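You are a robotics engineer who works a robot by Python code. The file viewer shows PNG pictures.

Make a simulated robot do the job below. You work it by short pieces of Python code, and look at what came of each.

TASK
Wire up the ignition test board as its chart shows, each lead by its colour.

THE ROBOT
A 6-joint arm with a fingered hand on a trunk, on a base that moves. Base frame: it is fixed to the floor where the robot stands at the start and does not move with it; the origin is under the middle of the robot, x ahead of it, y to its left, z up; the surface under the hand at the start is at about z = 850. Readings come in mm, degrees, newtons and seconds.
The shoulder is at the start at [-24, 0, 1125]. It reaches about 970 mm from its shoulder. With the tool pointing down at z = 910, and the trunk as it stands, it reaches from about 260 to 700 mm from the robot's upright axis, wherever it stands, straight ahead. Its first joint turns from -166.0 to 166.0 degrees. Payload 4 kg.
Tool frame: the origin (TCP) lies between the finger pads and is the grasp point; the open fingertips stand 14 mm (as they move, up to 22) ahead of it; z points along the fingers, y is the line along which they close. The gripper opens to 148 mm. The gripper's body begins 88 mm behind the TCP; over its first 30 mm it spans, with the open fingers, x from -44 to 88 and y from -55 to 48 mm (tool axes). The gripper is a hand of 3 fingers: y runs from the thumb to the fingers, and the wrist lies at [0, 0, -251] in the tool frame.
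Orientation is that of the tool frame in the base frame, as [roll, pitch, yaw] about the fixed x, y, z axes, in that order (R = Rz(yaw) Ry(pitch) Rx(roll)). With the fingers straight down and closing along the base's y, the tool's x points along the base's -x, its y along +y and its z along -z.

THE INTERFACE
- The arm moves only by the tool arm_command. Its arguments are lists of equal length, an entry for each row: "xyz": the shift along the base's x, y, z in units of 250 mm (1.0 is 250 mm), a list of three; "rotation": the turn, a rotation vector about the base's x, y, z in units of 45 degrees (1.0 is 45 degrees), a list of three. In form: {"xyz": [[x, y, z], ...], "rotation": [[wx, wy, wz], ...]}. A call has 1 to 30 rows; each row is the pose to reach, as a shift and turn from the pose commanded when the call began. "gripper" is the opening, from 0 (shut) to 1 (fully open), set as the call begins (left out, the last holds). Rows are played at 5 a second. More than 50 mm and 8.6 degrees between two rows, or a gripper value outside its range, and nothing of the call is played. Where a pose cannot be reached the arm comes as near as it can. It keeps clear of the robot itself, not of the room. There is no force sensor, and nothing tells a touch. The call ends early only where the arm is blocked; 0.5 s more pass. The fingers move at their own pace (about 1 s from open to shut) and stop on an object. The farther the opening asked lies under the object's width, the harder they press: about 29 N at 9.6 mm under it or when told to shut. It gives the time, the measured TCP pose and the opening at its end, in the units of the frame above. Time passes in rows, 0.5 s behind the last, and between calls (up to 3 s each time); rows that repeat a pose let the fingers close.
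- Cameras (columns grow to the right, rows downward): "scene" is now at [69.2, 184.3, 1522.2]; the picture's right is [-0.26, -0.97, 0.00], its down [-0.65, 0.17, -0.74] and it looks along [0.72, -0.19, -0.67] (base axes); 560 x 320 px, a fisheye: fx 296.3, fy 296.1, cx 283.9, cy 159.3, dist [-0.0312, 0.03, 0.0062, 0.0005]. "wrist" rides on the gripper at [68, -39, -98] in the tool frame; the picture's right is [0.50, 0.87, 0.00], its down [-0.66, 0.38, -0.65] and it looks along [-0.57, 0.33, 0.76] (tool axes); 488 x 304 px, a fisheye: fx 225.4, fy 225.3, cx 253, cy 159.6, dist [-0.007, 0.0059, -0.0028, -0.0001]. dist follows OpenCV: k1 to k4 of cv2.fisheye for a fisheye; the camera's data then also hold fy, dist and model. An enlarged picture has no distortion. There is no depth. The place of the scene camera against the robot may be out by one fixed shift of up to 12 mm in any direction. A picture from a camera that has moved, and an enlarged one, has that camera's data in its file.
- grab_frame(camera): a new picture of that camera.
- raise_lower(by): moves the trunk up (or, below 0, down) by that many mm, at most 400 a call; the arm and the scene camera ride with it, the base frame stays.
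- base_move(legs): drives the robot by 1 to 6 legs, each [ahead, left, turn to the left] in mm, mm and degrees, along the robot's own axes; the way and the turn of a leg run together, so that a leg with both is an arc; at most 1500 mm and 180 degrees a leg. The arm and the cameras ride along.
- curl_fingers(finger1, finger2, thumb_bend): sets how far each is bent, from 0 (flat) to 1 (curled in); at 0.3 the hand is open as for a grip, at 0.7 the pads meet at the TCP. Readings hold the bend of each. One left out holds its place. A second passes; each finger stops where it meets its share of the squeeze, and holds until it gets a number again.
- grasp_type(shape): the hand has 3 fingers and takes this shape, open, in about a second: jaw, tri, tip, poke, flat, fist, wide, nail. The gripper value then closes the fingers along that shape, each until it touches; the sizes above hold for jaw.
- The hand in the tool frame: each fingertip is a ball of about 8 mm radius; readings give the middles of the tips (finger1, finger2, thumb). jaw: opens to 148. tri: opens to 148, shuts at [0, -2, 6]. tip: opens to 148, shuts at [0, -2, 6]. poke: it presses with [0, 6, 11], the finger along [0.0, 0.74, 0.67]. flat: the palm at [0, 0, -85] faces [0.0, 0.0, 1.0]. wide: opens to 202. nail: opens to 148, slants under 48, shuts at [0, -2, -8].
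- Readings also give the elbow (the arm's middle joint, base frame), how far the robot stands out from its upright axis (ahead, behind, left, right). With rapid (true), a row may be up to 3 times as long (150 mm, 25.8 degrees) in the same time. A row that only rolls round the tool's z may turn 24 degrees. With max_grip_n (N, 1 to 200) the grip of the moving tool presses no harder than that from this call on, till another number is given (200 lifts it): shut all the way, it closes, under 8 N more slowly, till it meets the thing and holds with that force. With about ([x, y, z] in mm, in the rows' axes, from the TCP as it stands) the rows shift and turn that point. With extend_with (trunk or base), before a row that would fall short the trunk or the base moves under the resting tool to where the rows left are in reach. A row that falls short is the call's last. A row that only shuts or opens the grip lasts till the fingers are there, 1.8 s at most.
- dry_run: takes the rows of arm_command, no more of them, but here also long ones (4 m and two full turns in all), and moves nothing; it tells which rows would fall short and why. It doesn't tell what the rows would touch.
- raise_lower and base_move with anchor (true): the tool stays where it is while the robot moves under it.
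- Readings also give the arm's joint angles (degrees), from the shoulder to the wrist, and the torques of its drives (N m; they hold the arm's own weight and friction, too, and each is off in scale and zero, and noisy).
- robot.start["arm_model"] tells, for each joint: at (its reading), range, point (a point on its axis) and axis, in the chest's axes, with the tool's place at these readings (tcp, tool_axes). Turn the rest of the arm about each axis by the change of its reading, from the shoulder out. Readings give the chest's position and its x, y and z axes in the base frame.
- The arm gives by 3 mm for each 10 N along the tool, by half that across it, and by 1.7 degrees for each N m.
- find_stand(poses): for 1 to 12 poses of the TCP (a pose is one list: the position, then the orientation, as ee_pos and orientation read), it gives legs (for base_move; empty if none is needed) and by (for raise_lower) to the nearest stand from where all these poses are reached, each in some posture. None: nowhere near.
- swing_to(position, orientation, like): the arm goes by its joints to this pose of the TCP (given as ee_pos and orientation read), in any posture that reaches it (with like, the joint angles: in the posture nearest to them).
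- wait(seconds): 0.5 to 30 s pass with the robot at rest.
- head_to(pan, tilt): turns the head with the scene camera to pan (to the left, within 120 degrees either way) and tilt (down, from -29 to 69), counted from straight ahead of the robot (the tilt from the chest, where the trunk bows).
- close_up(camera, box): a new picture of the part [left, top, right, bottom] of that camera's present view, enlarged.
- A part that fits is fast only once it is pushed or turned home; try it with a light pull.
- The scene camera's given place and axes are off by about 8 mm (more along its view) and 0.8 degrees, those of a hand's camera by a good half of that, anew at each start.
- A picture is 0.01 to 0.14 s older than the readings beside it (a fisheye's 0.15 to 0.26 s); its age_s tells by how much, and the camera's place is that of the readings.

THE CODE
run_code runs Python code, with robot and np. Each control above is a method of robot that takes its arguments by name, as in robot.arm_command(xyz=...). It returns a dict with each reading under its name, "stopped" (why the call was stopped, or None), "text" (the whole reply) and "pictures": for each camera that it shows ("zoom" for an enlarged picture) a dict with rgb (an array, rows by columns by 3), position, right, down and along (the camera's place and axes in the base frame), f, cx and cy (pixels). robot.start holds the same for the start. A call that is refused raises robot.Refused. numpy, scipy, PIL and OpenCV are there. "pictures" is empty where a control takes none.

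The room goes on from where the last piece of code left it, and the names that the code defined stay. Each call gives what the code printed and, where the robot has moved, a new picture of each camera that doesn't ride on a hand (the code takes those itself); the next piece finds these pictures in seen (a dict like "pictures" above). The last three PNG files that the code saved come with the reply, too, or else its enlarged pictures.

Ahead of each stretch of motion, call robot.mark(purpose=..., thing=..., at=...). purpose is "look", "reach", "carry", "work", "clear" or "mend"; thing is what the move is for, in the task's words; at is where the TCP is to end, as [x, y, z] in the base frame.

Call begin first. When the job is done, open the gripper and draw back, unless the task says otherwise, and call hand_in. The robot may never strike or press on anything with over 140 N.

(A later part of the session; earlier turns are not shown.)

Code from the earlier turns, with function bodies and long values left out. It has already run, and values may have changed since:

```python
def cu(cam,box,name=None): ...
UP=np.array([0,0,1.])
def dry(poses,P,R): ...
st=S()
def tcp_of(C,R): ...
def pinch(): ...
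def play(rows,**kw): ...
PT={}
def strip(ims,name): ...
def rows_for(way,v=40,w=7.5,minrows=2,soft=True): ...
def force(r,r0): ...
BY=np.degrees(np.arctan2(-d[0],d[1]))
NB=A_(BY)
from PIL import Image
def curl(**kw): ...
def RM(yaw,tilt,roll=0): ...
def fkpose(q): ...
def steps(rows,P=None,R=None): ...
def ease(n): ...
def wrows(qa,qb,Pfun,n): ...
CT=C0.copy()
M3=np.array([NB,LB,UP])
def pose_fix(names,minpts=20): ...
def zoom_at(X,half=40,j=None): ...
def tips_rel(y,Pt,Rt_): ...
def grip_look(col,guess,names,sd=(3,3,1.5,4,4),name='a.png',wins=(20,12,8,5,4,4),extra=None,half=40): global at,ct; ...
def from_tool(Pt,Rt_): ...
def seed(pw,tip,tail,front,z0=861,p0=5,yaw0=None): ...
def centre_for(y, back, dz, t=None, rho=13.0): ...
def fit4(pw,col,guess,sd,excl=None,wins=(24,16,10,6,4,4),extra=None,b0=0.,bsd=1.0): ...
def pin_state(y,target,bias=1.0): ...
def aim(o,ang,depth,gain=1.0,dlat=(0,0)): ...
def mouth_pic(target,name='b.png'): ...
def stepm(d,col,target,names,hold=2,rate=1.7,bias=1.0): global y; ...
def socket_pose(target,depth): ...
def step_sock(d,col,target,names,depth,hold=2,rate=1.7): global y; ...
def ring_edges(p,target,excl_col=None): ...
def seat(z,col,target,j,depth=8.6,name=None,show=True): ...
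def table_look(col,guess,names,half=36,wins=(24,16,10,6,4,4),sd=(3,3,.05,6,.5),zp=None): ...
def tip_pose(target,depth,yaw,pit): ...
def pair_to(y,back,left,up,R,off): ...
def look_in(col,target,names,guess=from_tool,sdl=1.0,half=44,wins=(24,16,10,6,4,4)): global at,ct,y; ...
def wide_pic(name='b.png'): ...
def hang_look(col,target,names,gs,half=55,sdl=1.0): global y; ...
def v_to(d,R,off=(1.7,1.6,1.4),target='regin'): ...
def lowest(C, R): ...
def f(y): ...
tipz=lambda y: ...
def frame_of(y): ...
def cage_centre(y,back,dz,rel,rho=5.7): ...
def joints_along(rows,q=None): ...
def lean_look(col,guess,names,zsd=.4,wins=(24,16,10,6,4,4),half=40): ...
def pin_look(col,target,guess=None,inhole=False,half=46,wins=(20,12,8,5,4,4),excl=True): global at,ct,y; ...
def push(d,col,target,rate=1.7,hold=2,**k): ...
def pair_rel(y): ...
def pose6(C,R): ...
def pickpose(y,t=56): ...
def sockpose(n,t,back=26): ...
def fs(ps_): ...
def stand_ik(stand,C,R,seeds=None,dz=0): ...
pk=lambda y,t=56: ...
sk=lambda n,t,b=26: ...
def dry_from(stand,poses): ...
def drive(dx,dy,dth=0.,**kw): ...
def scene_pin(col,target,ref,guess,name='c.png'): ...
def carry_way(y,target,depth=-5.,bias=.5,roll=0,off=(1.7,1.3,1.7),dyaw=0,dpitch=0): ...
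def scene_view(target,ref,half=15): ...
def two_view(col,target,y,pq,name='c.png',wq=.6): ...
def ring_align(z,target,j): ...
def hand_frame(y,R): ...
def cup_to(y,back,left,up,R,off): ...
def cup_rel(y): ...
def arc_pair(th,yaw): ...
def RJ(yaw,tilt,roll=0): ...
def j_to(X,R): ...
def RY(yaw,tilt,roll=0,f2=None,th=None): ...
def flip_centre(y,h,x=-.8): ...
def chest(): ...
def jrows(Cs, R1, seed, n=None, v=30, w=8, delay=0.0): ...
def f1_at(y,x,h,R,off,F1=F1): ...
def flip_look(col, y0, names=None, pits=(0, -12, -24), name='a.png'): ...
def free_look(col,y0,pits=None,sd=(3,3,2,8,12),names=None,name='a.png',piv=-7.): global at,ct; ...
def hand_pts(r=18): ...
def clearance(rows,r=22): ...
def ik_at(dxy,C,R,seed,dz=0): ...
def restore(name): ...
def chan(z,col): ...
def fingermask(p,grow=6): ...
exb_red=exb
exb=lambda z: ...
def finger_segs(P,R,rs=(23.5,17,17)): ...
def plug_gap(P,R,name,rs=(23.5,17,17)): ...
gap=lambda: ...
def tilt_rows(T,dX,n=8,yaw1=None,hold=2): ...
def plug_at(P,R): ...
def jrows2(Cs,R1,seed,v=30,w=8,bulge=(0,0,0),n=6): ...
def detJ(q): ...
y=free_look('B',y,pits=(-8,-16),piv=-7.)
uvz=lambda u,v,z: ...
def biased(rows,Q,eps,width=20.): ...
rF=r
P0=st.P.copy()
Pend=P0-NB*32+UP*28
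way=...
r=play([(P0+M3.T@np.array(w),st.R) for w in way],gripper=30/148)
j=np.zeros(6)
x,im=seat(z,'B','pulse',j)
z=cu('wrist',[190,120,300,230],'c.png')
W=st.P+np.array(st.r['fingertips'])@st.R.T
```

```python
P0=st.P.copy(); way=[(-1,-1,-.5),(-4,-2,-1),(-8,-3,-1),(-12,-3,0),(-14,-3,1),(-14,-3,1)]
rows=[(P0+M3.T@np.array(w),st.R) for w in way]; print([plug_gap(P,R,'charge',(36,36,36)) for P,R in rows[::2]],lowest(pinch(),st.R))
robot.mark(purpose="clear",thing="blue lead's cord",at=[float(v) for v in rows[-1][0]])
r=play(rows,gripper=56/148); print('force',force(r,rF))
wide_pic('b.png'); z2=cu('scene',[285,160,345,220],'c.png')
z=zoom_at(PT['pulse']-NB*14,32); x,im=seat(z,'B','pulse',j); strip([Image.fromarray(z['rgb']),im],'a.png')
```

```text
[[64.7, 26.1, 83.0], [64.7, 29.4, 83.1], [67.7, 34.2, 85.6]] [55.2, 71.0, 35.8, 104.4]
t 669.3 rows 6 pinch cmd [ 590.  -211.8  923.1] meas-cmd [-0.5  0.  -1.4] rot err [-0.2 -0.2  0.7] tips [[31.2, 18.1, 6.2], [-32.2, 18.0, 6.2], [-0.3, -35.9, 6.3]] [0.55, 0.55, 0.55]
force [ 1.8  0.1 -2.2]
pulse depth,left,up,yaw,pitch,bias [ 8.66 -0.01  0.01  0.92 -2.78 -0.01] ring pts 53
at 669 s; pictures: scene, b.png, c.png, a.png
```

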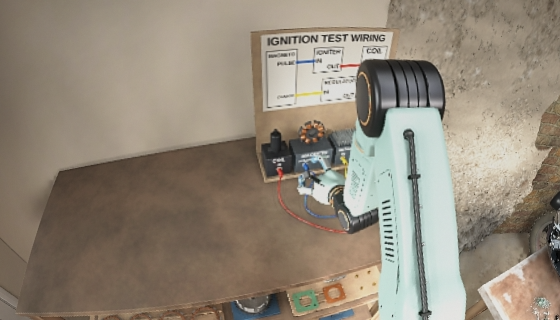

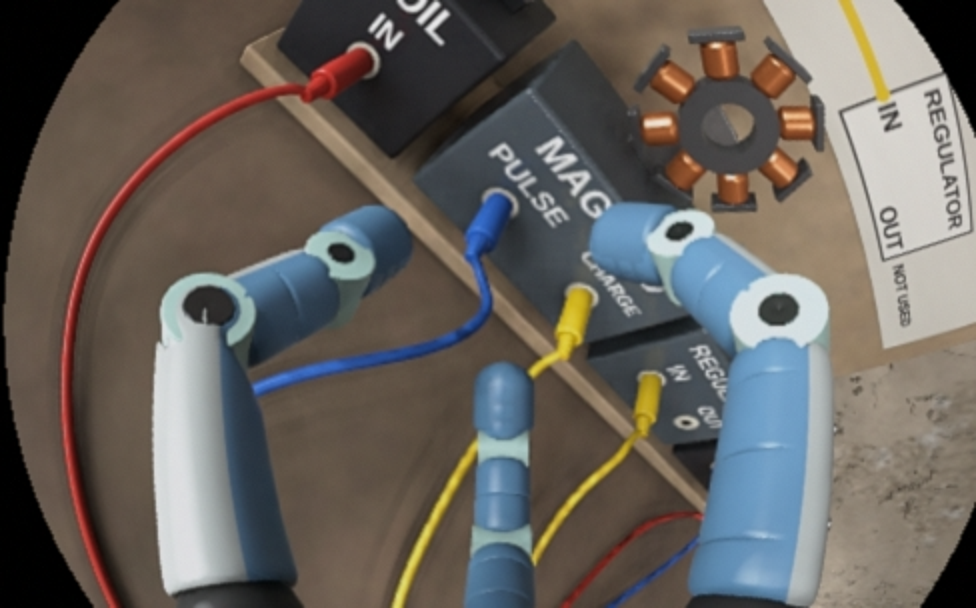

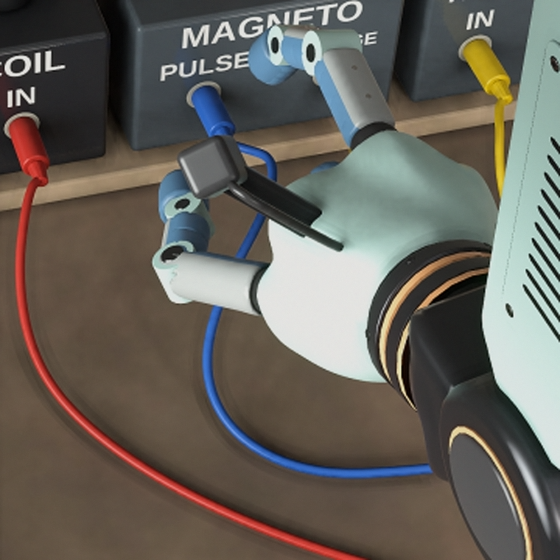

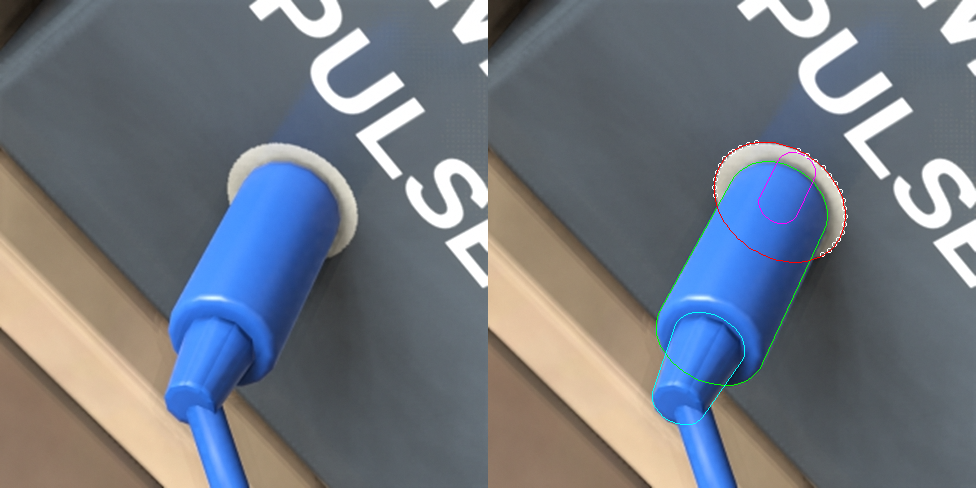

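```python
ims=[]
for h in (22,28):
    z=zoom_at(PT['pulse']-NB*14,h); x,im=seat(z,'B','pulse',j)
ims+= [Image.fromarray(z['rgb']),im]
exb_blue=exb; exb=exb_red
for col,nm in (('r','coil'),('y','charge'),('y','regin')):
    try:
        z=zoom_at(PT[nm]-NB*14,26); x,im=seat(z,col,nm,j); ims+=[Image.fromarray(z['rgb']),im]
    except Exception as e: print(nm,e)
exb=exb_blue
strip(ims[:4],'a.png'); strip(ims[4:],'b.png')
```

```text
pulse depth,left,up,yaw,pitch,bias [ 8.59 -0.    0.    0.91 -2.86  0.2 ] ring pts 52
pulse depth,left,up,yaw,pitch,bias [ 8.58 -0.    0.    0.87 -2.88  0.19] ring pts 53
coil depth,left,up,yaw,pitch,bias [ 8.85  0.08  0.01  0.57 -0.75 -0.32] ring pts 56
charge depth,left,up,yaw,pitch,bias [ 8.8   0.13 -0.04  0.52  0.85  0.06] ring pts 62
regin depth,left,up,yaw,pitch,bias [ 9.    0.02 -0.06  0.47  0.08 -0.12] ring pts 62
at 669 s; pictures: a.png, b.png
```

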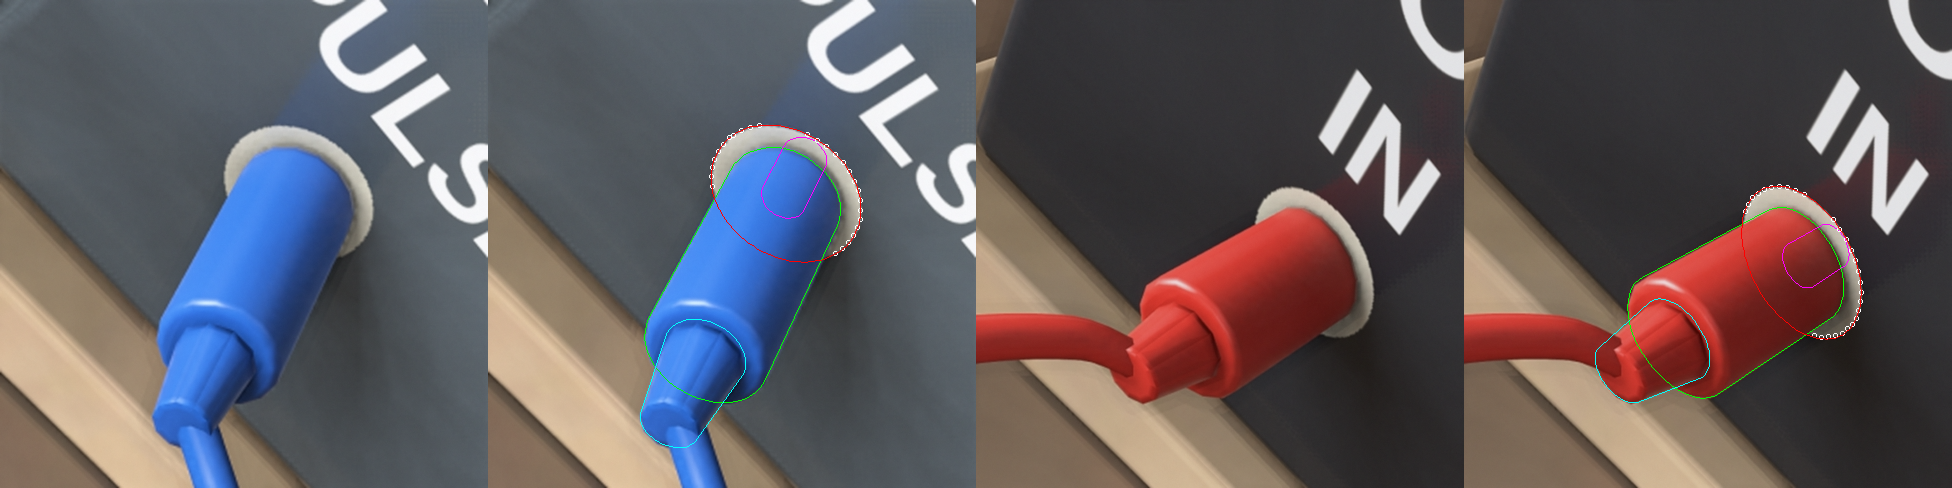

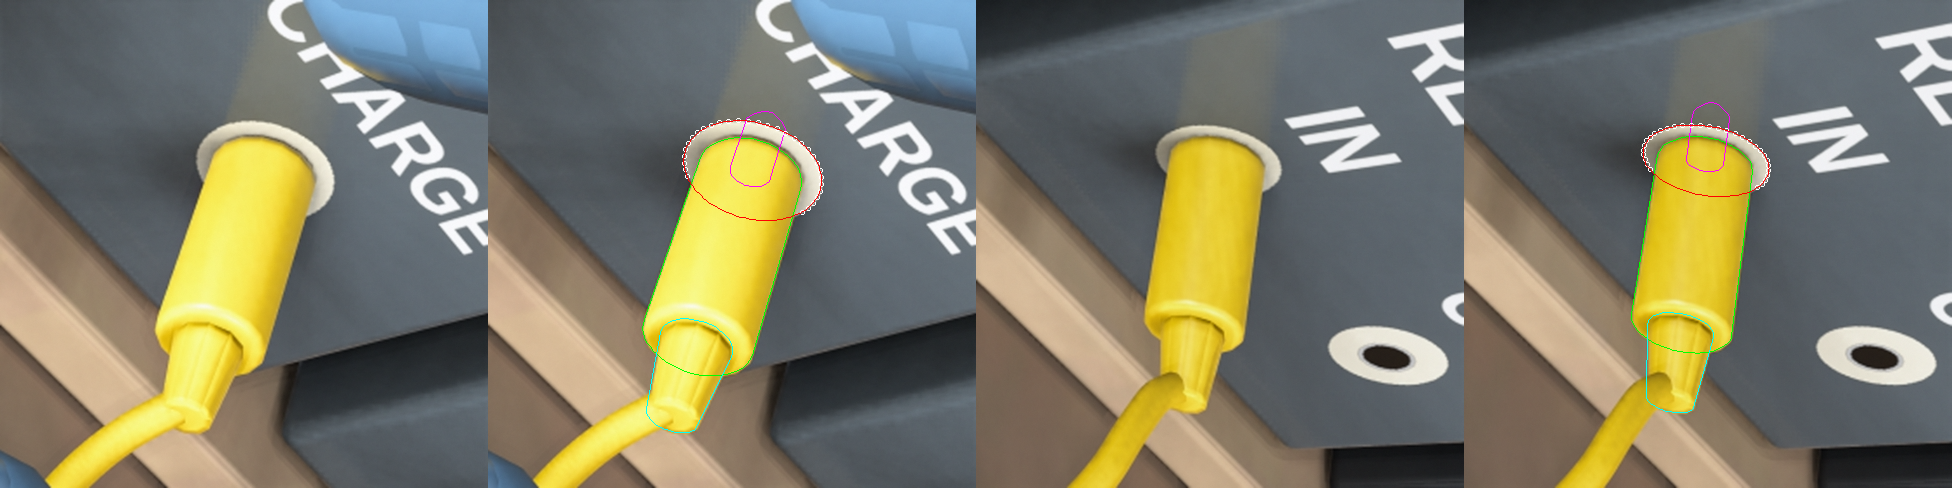

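```python
Rc=RM(BY,69,12); yt=tip_pose('pulse',8.8,0,0); Cc=cup_to(yt,16.5,0.3,-0.8,Rc,(2.0,1.5,1.7)); print(M3@(Cc-pinch()))
rows=rows_for([(Cc-NB*12+UP*13,Rc),(Cc,Rc)],v=9,w=3.5); print(len(rows),clearance(rows,26),[min(plug_gap(P,R,'charge',(26,26,26))) for P,R in rows[::2]],lowest(Cc,Rc))
robot.mark(purpose="work",thing="blue lead's second plug, pressed home in MAGNETO PULSE",at=[float(v) for v in rows[-1][0]])
r=play(rows+[rows[-1]],gripper=32/148); rF=r
o,ang=pin_look('B','pulse',guess=tip_pose('pulse',8.6,1,-2.9),inhole=True,half=44); cup_rel(y); cup_rel(yt); wide_pic('b.png')
```

```text
[ 36.7   1.7 -27.4]
9 [45, 38, 31, 24, 18, 14, 12, 12, 11] [36.8, 28.8, 24.4, 23.8, 23.9] [28.7, 44.4, 8.6, 77.6]
t 671.5 rows 10 pinch cmd [ 625.6 -221.   895.7] meas-cmd [ 0.3 -1.1 -0.6] rot err [-0.4 -0.5  0.5] tips [[19.6, 11.4, 6.2], [-21.3, 11.6, 6.4], [0.0, -23.4, 6.1]] [0.62, 0.61, 0.62]
fit [ 641.72 -223.33  893.28  -18.12    3.38    0.56] sd [0.84 0.8  0.97 0.48 0.91 0.59] 219 0.38
ring pts 42 true-cmd [1.5 1.9 1.5]
f1,f2,thumb,centre from plug (ahead,left,up) [[-4.9, -5.0, 25.0], [-18.8, -18.7, -11.0], [-19.4, 21.1, -1.5], [-14.4, -0.8, 4.8]]
pin tip (in,left,up) [7.9  0.29 0.34] axis (left,up) [-1.    3.38]
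closed pair would be [-16.1   0.1   1. ]
closed pair would be [-17.    0.7  -1.1]
at 672 s; pictures: scene, a.png, b.png
```

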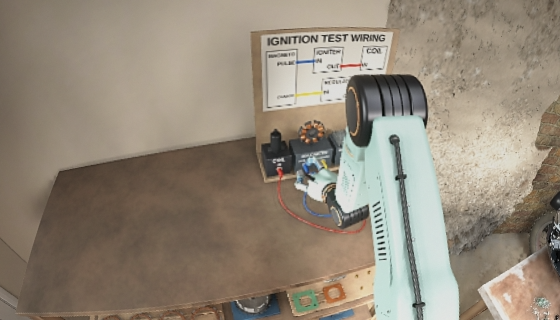

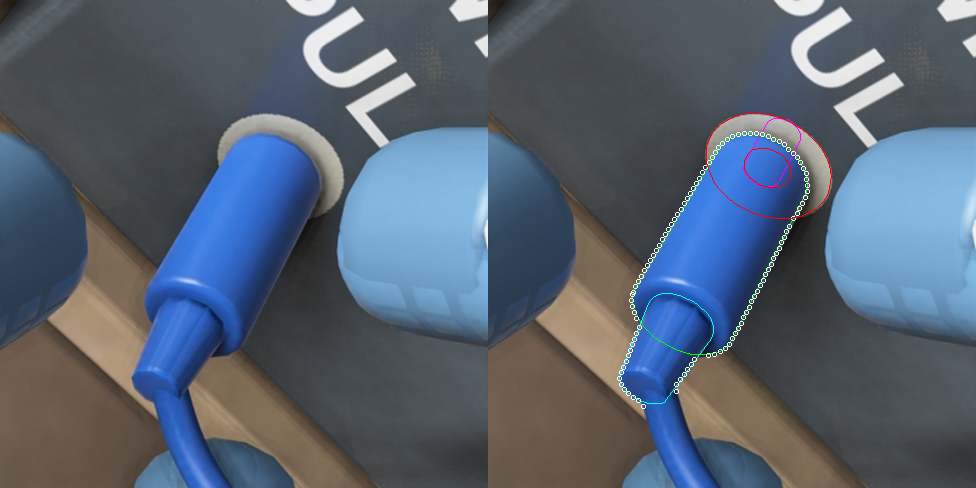

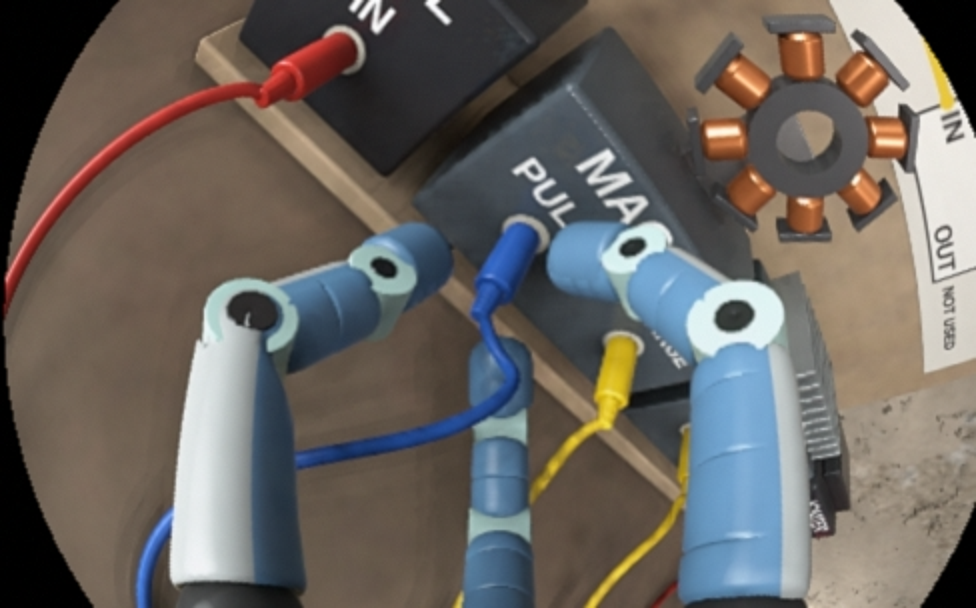

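```python
z=zoom_at(PT['pulse']-NB*14,34); x,im=seat(z,'B','pulse',j); strip([Image.fromarray(z['rgb']),im],'a.png')
```

```text
pulse depth,left,up,yaw,pitch,bias [ 7.87  0.45 -0.   -0.9   3.6   0.36] ring pts 44
at 672 s; pictures: a.png
```

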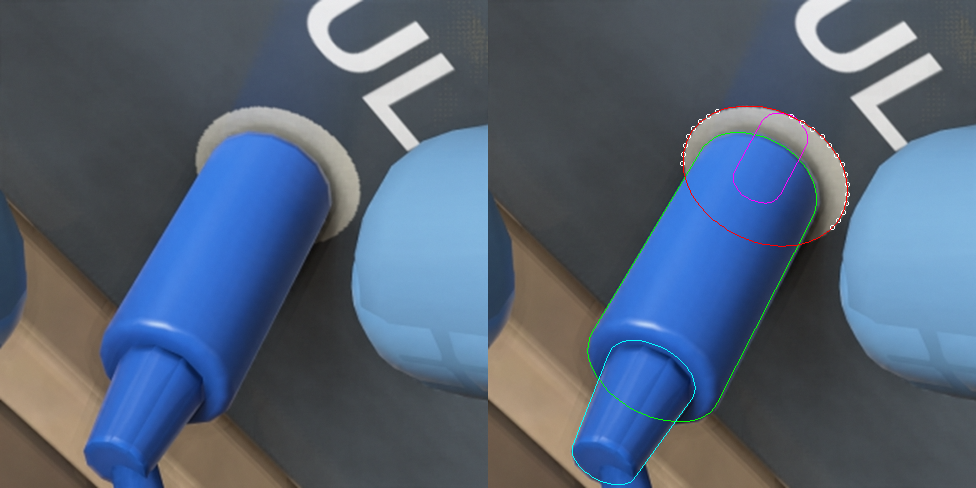

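```python
r=play([(st.P-NB*.3,st.R)],gripper=17/148)
curl(finger1=.675,finger2=.70,thumb_bend=.70)
o,ang=pin_look('B','pulse',guess=tip_pose('pulse',8.0,0,0),inhole=True,half=44); cup_rel(y); cup_rel(yt)
```

```text
t 672.6 rows 1 pinch cmd [ 625.3 -220.9  895.7] meas-cmd [ 0.7 -1.1 -0.6] rot err [-0.4 -0.5  0.5] tips [[13.9, 8.0, 6.1], [-13.5, 7.6, 5.9], [0.7, -15.8, 6.7]] [0.66, 0.65, 0.66]
673.9 [[11.5, 6.4, 6.3], [-7.9, 6.3, 6.8], [-0.1, -8.7, 5.9]] [0.67, 0.69, 0.69] force [ 1.5  0.3 -0.1]
fit [ 641.96 -224.77  894.73  -14.75   -1.6    -0.06] sd [0.78 0.83 1.15 1.68 3.1  0.4 ] 62 0.2
ring pts 36 true-cmd [1.2 2.  1.7]
f1,f2,thumb,centre from plug (ahead,left,up) [[-11.4, -0.9, 14.4], [-16.4, -6.9, -3.3], [-17.2, 9.7, -0.3], [-15.8, 1.5, 2.3]]
pin tip (in,left,up) [ 8.57  0.24 -0.09] axis (left,up) [ 2.37 -1.6 ]
closed pair would be [-17.2   1.9  -2.1]
closed pair would be [-17.5   0.8  -0.9]
at 674 s; pictures: scene, a.png
```

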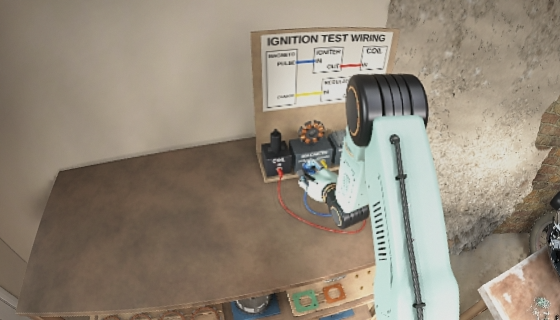

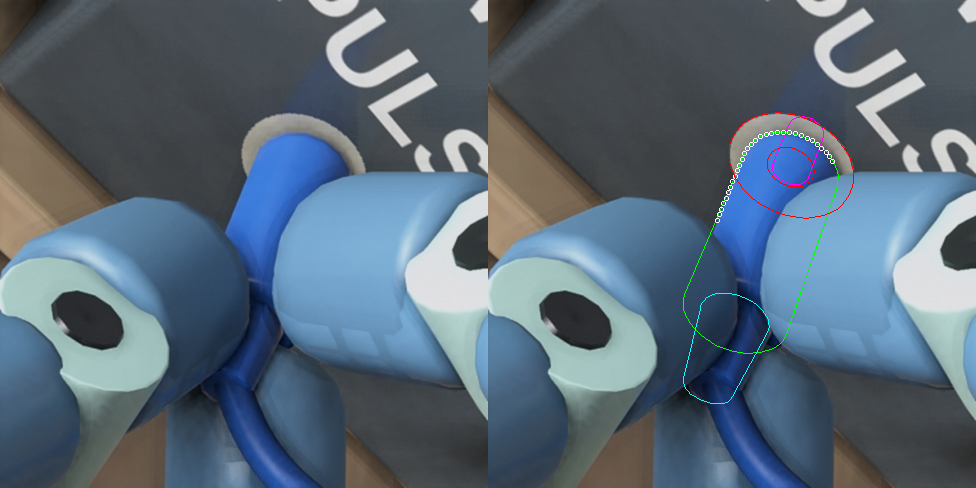

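```python
P0=st.P.copy(); way=[(1.3,0,-.2),(2.6,-.1,-.4),(3.9,-.2,-.5),(5,-.2,-.5),(5,-.2,-.5),(5,-.2,-.5)]
r=play([(P0+M3.T@np.array(w),st.R) for w in way]); print('force',force(r,rF))
o,ang=pin_look('B','pulse',guess=tip_pose('pulse',8.8,0,0),inhole=True,half=44); cup_rel(y); cup_rel(yt)
```

```text
t 675.5 rows 6 pinch cmd [ 630.  -222.5  895.2] meas-cmd [-2.2  1.1 -1. ] rot err [-0.2 -0.3  0.6] tips [[11.5, 6.4, 6.3], [-9.0, 4.9, 6.5], [-0.1, -11.2, 6.0]] [0.67, 0.69, 0.68]
force [ 7.   0.5 -0.3]
fit [ 642.29 -223.81  895.2   -17.72   -2.98   -0.02] sd [0.55 0.55 0.66 1.1  1.14 0.39] 61 0.15
ring pts 31 true-cmd [-1.5  2.9  1. ]
f1,f2,thumb,centre from plug (ahead,left,up) [[-9.4, -1.8, 12.6], [-14.6, -7.1, -6.6], [-15.8, 10.9, -3.0], [-13.7, 0.4, 0.3]]
pin tip (in,left,up) [ 8.6   0.14 -0.14] axis (left,up) [-0.6  -2.98]
closed pair would be [-15.    0.4  -3.8]
closed pair would be [-15.3   1.3  -2.2]
at 675 s; pictures: scene, a.png
```

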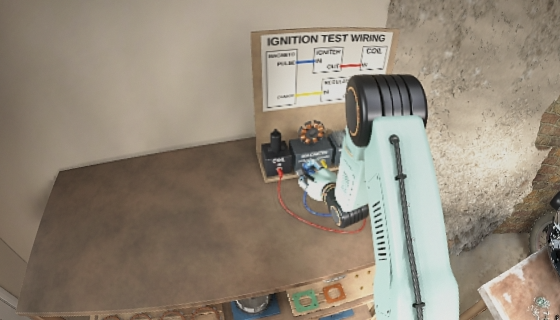

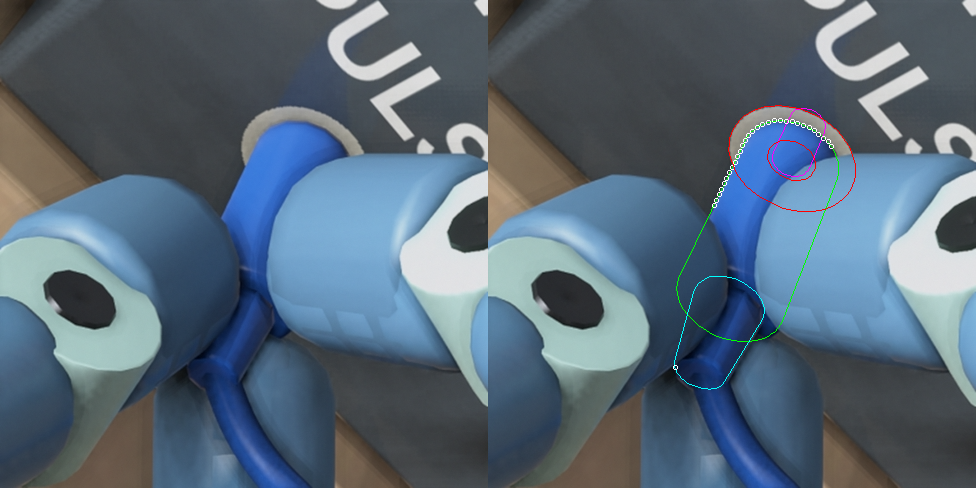

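```python
P0=st.P.copy(); way=[(1.1,-.2,-.3),(2.2,-.4,-.5),(3,-.5,-.6),(3,-.5,-.6),(3,-.5,-.6)]
r=play([(P0+M3.T@np.array(w),st.R) for w in way]); print('force',force(r,rF))
o,ang=pin_look('B','pulse',guess=tip_pose('pulse',8.8,0,0),inhole=True,half=44); cup_rel(y); cup_rel(yt)
```

```text
t 677.0 rows 5 pinch cmd [ 632.7 -223.9  894.6] meas-cmd [-5.6  3.1 -1.7] rot err [-0.1  0.2  0.6] tips [[11.5, 6.4, 6.3], [-9.1, 4.4, 6.1], [-0.2, -9.7, 7.9]] [0.67, 0.69, 0.7]
force [12.3 -2.4  1.3]
fit [ 642.55 -224.12  894.56  -17.29   -1.      0.04] sd [0.46 0.46 0.58 0.93 1.24 0.39] 63 0.22
ring pts 32 true-cmd [-4.4  3.2  1.3]
f1,f2,thumb,centre from plug (ahead,left,up) [[-9.0, -1.7, 13.1], [-15.6, -6.6, -5.9], [-13.9, 9.7, -2.5], [-13.8, 0.5, 1.1]]
pin tip (in,left,up) [ 8.97  0.08 -0.03] axis (left,up) [-0.17 -1.  ]
closed pair would be [-15.3   0.7  -3. ]
closed pair would be [-15.2   1.   -2.5]
at 677 s; pictures: scene, a.png
```

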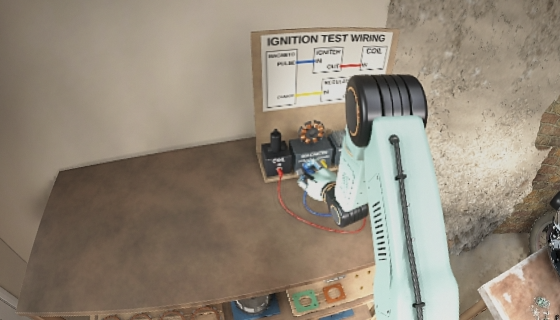

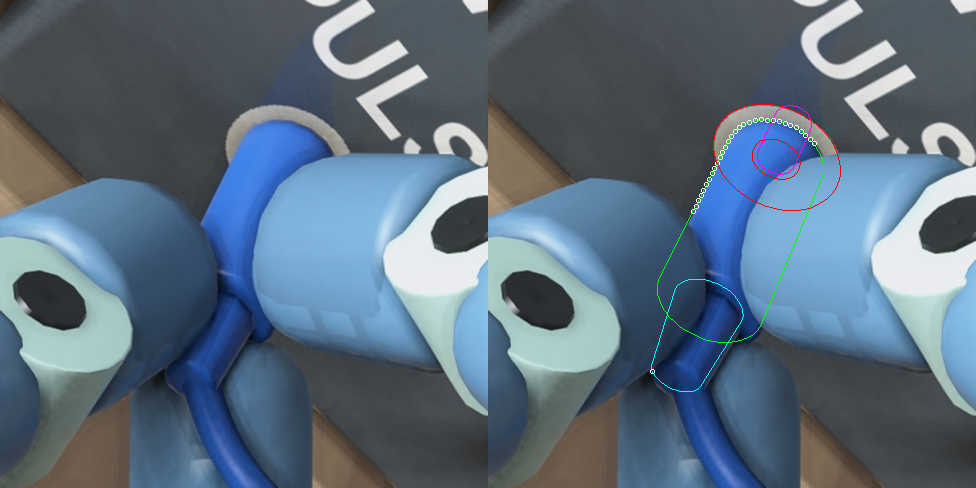

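```python
P0=st.P.copy(); way=[(1,0,0),(1.7,0,0),(1.7,0,0)]
r=play([(P0+M3.T@np.array(w),st.R) for w in way]); print('force',force(r,rF))
o,ang=pin_look('B','pulse',guess=tip_pose('pulse',8.9,0,0),inhole=True,half=44); cup_rel(y); cup_rel(yt); wide_pic('b.png')
```

```text
t 677.8 rows 3 pinch cmd [ 634.4 -224.4  894.6] meas-cmd [-7.4  2.2 -1.8] rot err [-0.1  0.3  0.6] tips [[12.1, 7.3, 5.1], [-8.5, 5.5, 7.0], [-0.2, -9.7, 7.9]] [0.67, 0.69, 0.7]
force [18.3 -2.   0.6]
fit [ 642.79 -224.11  894.31  -17.46   -0.35    0.01] sd [0.65 0.68 0.98 1.24 2.66 0.38] 68 0.17
ring pts 33 true-cmd [-5.3  2.   0.2]
f1,f2,thumb,centre from plug (ahead,left,up) [[-9.1, -3.8, 13.6], [-13.9, -8.7, -6.1], [-13.4, 8.4, -3.2], [-13.3, -0.8, 0.4]]
pin tip (in,left,up) [ 9.21  0.1  -0.04] axis (left,up) [-0.34 -0.35]
closed pair would be [-14.8  -0.7  -3.5]
closed pair would be [-14.4  -0.4  -3.3]
at 678 s; pictures: scene, a.png, b.png
```

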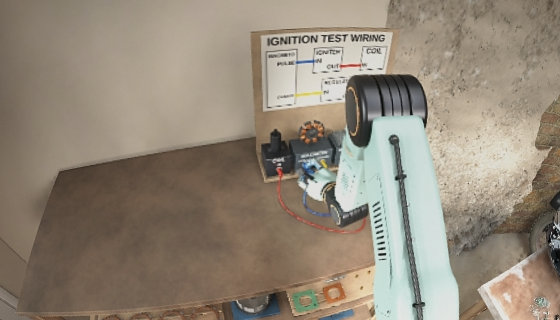

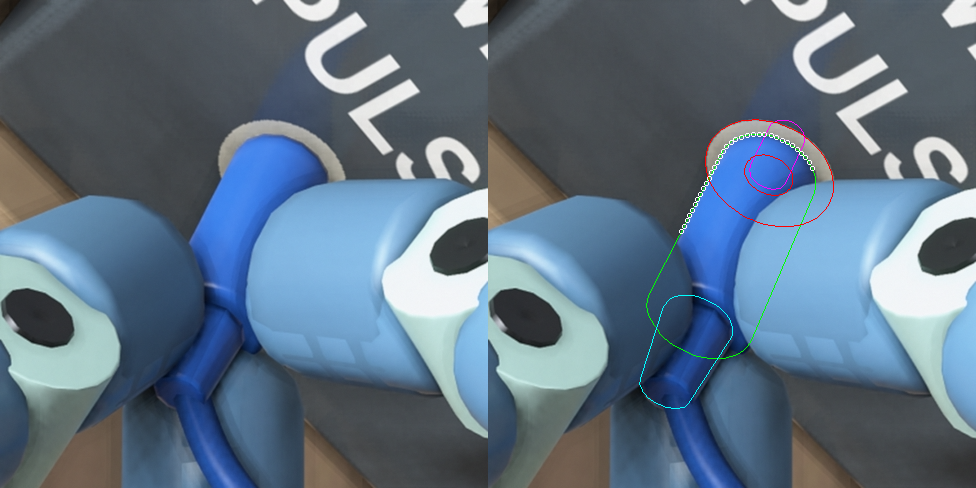

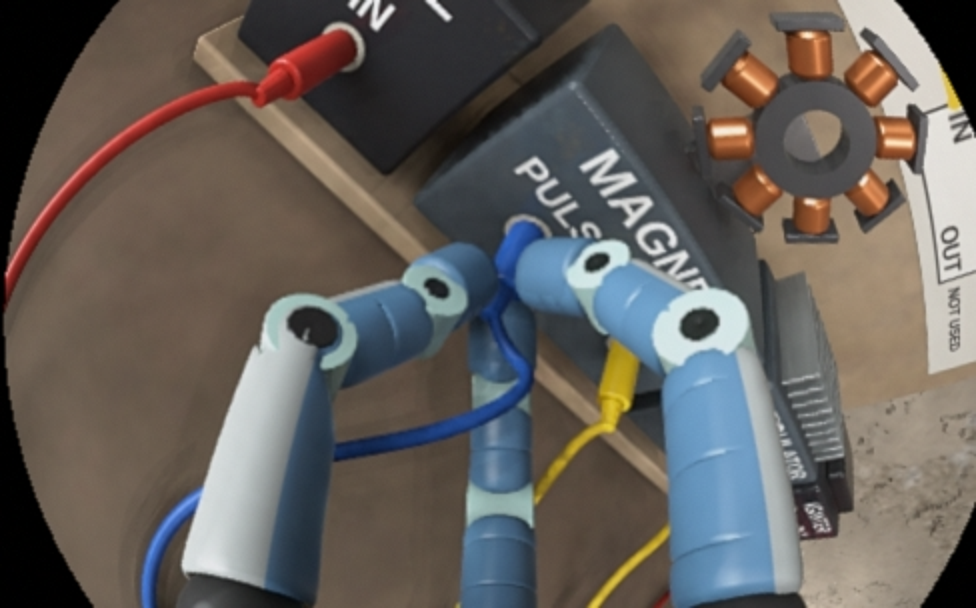

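```python
C0_=pinch().copy(); R0=st.R.copy()
way=[(-9,0,1,10.5),(-10,-1,3,8),(-12,-2,5,5.5),(-17,-3,8,3),(-25,-3,14,1.5),(-34,-3,24,.5),(-41,-3,35,0),(-44,-3,41,0),(-44,-3,41,0)]
rows=[(tcp_of(C0_+M3.T@np.array(w[:3]),RM(BY,69,w[3])),RM(BY,69,w[3])) for w in way]
print([lowest(P+R@CT,R)[2] for P,R in rows[:5]],[min(plug_gap(P,R,'charge',(32,32,32))) for P,R in rows[:5]])
robot.mark(purpose="clear",thing="blue lead's second plug in MAGNETO PULSE",at=[float(v) for v in rows[-1][0]])
P0=st.P.copy(); r=play([(P0-NB*4,st.R),(P0-NB*7.5,st.R)])
r=play(rows,gripper=48/148); print('force',force(r,rF))
z=zoom_at(PT['pulse']-NB*14,28); x,im=seat(z,'B','pulse',j); strip([Image.fromarray(z['rgb']),im],'a.png'); wide_pic('b.png')
```

```text
[9.7, 13.8, 17.9, 23.0, 30.3] [21.0, 18.3, 16.3, 15.5, 17.6]
t 678.6 rows 2 pinch cmd [ 627.2 -222.2  894.6] meas-cmd [-1.4  0.4 -1.5] rot err [-0.2 -0.   0.5] tips [[12.1, 7.3, 5.1], [-7.4, 4.5, 6.9], [0.4, -9.0, 5.4]] [0.67, 0.69, 0.7]
t 680.6 rows 9 pinch cmd [ 591.4 -214.3  935.6] meas-cmd [-0.   0.  -0.6] rot err [-0.2 -0.4  0.6] tips [[27.7, 16.8, 6.6], [-27.5, 15.6, 5.9], [-1.2, -32.0, 6.4]] [0.57, 0.57, 0.57]
force [ 2.1 -0.  -2.9]
pulse depth,left,up,yaw,pitch,bias [ 9.16  0.06 -0.01  1.29 -0.11  0.77] ring pts 54
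at 681 s; pictures: scene, a.png, b.png
```

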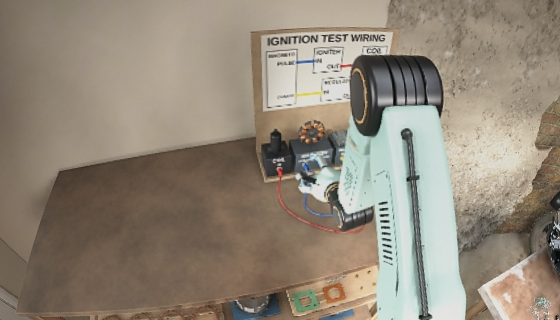

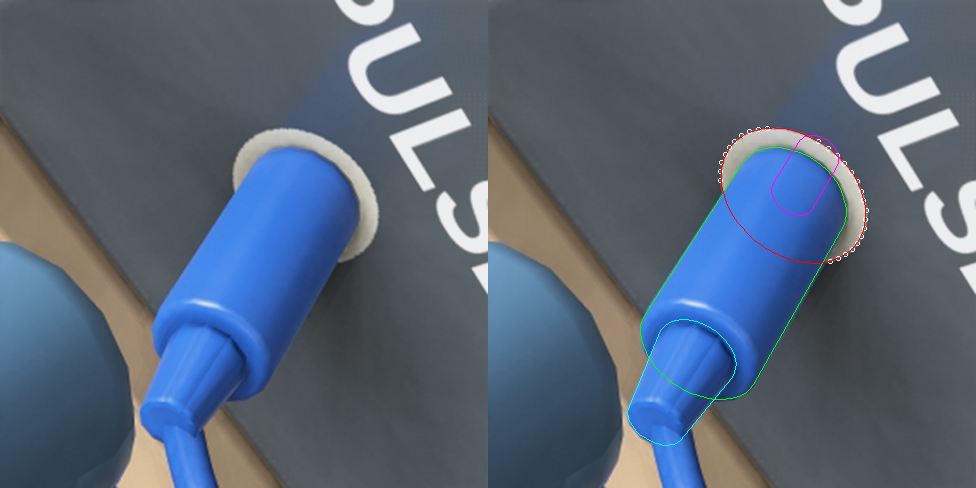

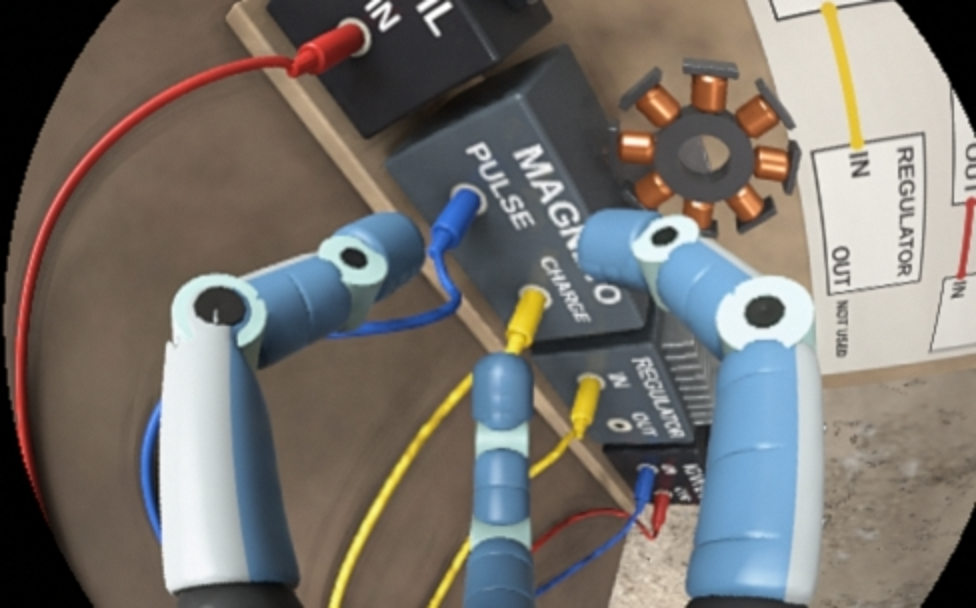

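```python
z=zoom_at((PT['ignin']+PT['ignout'])/2-NB*14,25); ims=[Image.fromarray(z['rgb'])]
try:
    x,im=seat(z,'B','ignin',j); ims.append(im)
except Exception as e: print(e)
strip(ims,'a.png')
# the retreat: back and up, toward a rest pose that leaves the whole board in view
Rr=RM(BY,55,0); Cr=uvz(520,-150,1060)
rows=rows_for([(pinch()-NB*35+UP*45,RM(BY,66,0)),(Cr,Rr)],v=35,w=5); print(len(rows),clearance(rows,60),joints_along(rows)[::3]); print(dry(rows,st.P,st.R)['text'][:200])
```

```text
ignin depth,left,up,yaw,pitch,bias [ 6.86  0.01 -0.24 -0.09  0.18  0.02] ring pts 8
10 [57, 73, 93, 113, 131, 148, 159, 164, 166, 166] [[28, 35, 0, 130, -13, -61, 66, 0.0], [34, 18, 0, 139, -23, -48, 72, 0.0], [50, 10, 0, 136, -54, -38, 93, 0.0], [53, 10, 0, 134, -62, -37, 99, 0.0]]
every row is in reach
fingertips at the last pose, as now bent (base frame): [[471.0, -301.0, 1086.0], [437.0, -320.0, 1047.0], [452.0, -267.0, 1046.0]]
at 681 s; pictures: scene, a.png
```

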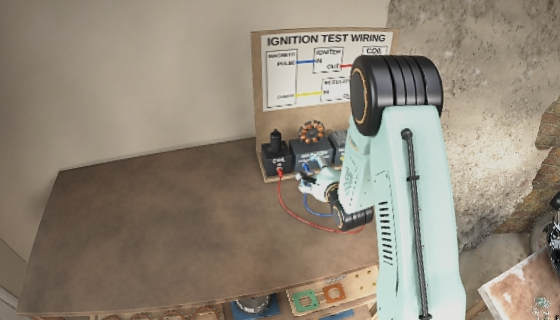

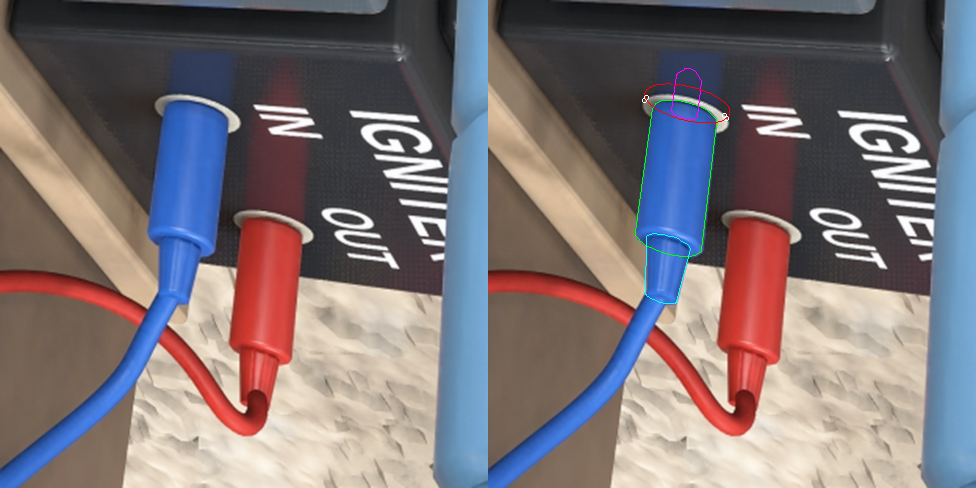

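```python
Rr=RM(BY,55,0); Cr=uvz(540,-190,1050)
rows=rows_for([(pinch()-NB*30+UP*50,RM(BY,66,0)),(Cr,Rr)],v=35,w=5); print(len(rows),clearance(rows,82),joints_along(rows)[-1]); t=dry(rows,st.P,st.R)['text']; print(t[:40])
if t.startswith('every'):
    robot.mark(purpose="clear",thing="ignition test board",at=[float(v) for v in rows[-1][0]])
    r=play(rows+[rows[-1]],gripper=1.0)
    wide_pic('b.png'); z=cu('scene',[245,20,405,250],'c.png')
```

```text
10 [48, 68, 90, 108, 124, 136, 141, 143, 143, 143] [56, 16, 0, 127, -66, -39, 101, 0.0]
every row is in reach
fingertips at the 
t 682.8 rows 11 pinch cmd [ 460.1 -340.5 1050. ] meas-cmd [ 0.1 -0.4 -0.2] rot err [-0.1 -0.2  0.4] tips [[71.7, 40.9, 6.2], [-71.0, 41.1, 6.6], [-0.2, -83.0, 5.8]] [0.3, 0.3, 0.3]
at 683 s; pictures: scene, b.png, c.png
```

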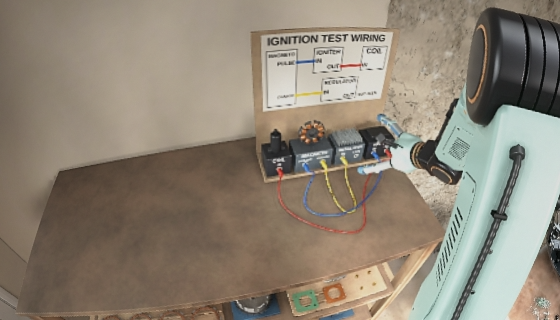

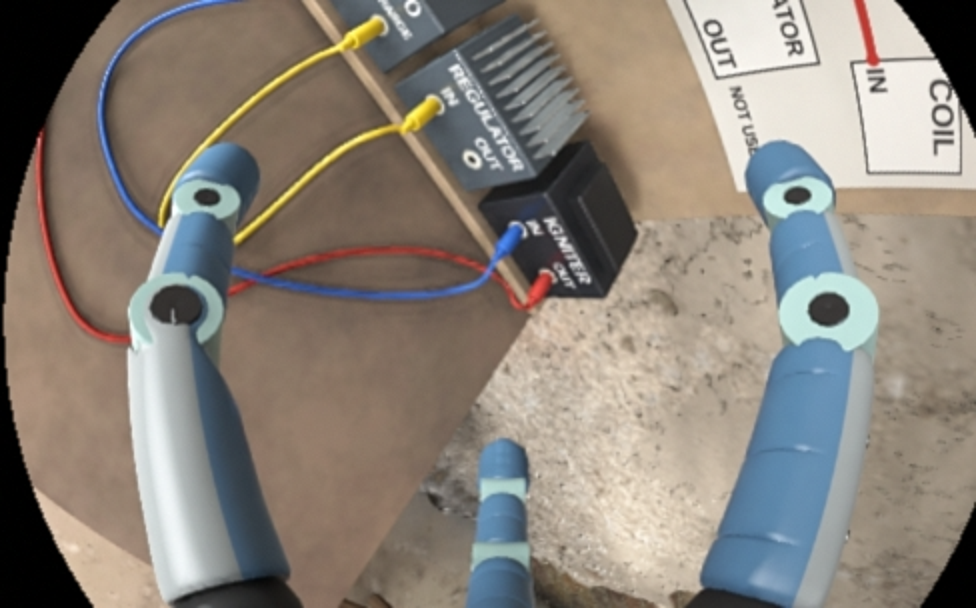

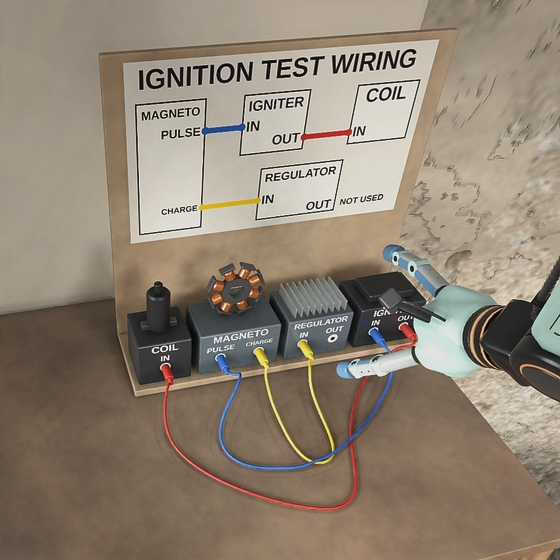

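```python
try: jj=pose_fix(['regout'],15)
except Exception as e: print(e); jj=np.zeros(6)
print(jj); ims=[]
for col,nm in (('B','ignin'),('r','ignout'),('y','regin'),('y','charge')):
    exb=exb_blue if col=='B' else exb_red
    try:
        z=zoom_at(PT[nm]-NB*14,18); x,im=seat(z,col,nm,jj); ims.append(im)
    except Exception as e: print(nm,e)
exb=exb_blue
strip(ims,'a.png'); z=cu('scene',[268,140,328,200],'b.png')
```

```text
seen [('regout', 60)]
pose error [ 1.31 -0.78 -0.36  0.07  0.09  0.04] rms 0.09
[ 1.3 -0.8 -0.4  0.1  0.1  0. ]
ignin depth,left,up,yaw,pitch,bias [ 9.03  0.02 -0.01 -0.44 -0.21 -0.04] ring pts 59
ignout depth,left,up,yaw,pitch,bias [8.5  0.   0.   1.23 0.58 0.05] ring pts 61
regin depth,left,up,yaw,pitch,bias [ 8.79  0.02 -0.    0.13 -0.62  0.17] ring pts 63
charge depth,left,up,yaw,pitch,bias [ 8.55  0.01  0.    0.59 -0.47  0.29] ring pts 62
at 683 s; pictures: a.png, b.png
```

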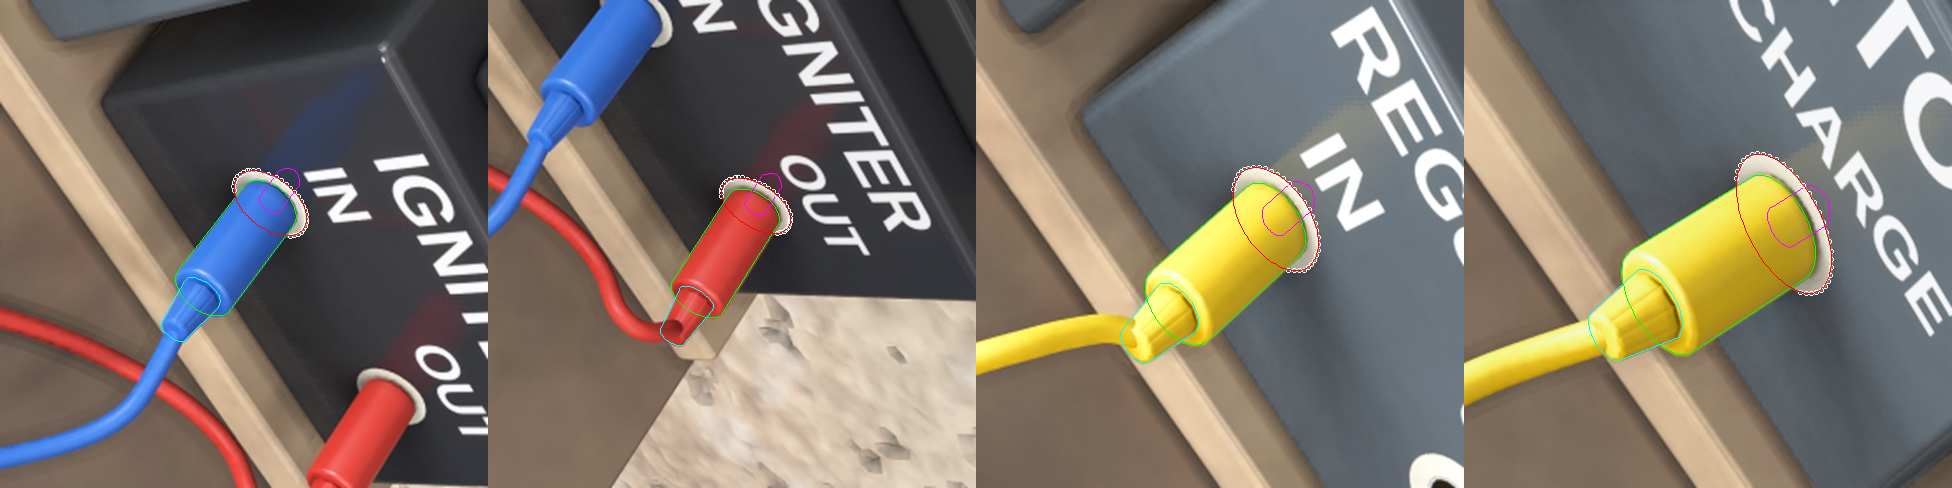

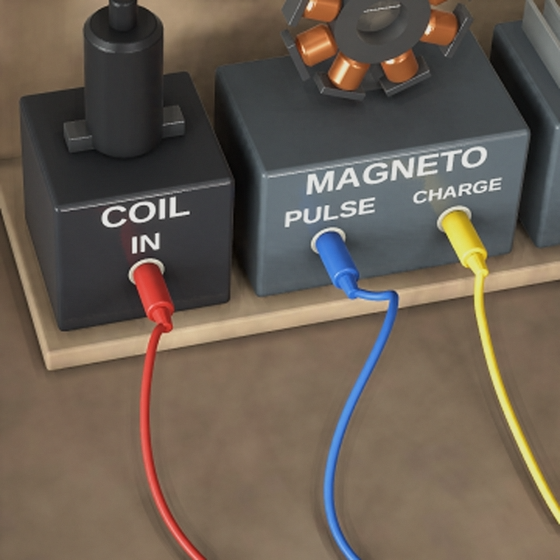

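```python
ims=[]
for col,nm in (('r','ignout'),('B','ignin')):
    exb=exb_blue if col=='B' else exb_red
    for h in (14,12):
        z=zoom_at(PT[nm]-NB*14,h); x,im=seat(z,col,nm,jj)
    ims+=[Image.fromarray(z['rgb'])]
exb=exb_blue; strip(ims,'a.png')
```

```text
ignout depth,left,up,yaw,pitch,bias [ 8.52  0.   -0.    1.28  0.64  0.05] ring pts 62
ignout depth,left,up,yaw,pitch,bias [ 8.5   0.   -0.    1.24  0.62  0.05] ring pts 63
ignin depth,left,up,yaw,pitch,bias [ 9.03  0.02 -0.01 -0.43 -0.17 -0.03] ring pts 60
ignin depth,left,up,yaw,pitch,bias [ 9.02  0.02 -0.01 -0.44 -0.16 -0.02] ring pts 56
at 683 s; pictures: a.png
```

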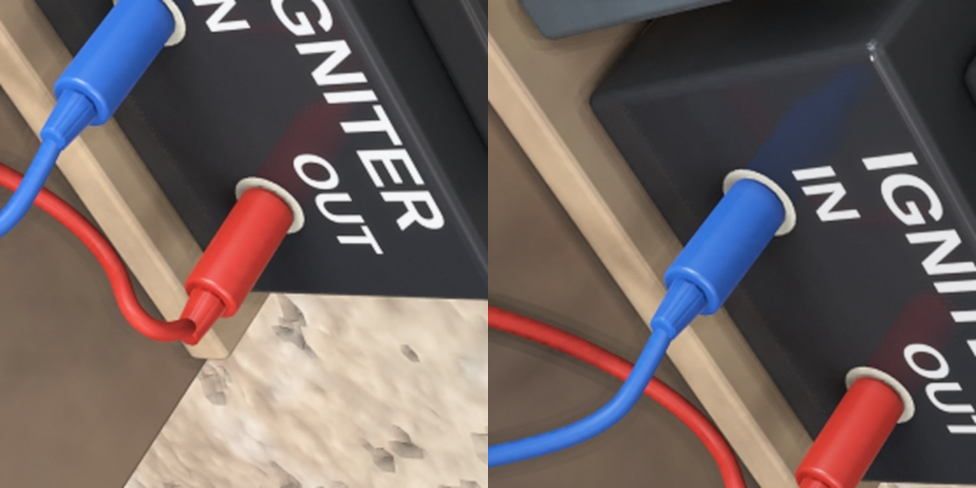

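Request:
hand_in()

```text
Handed in.
```

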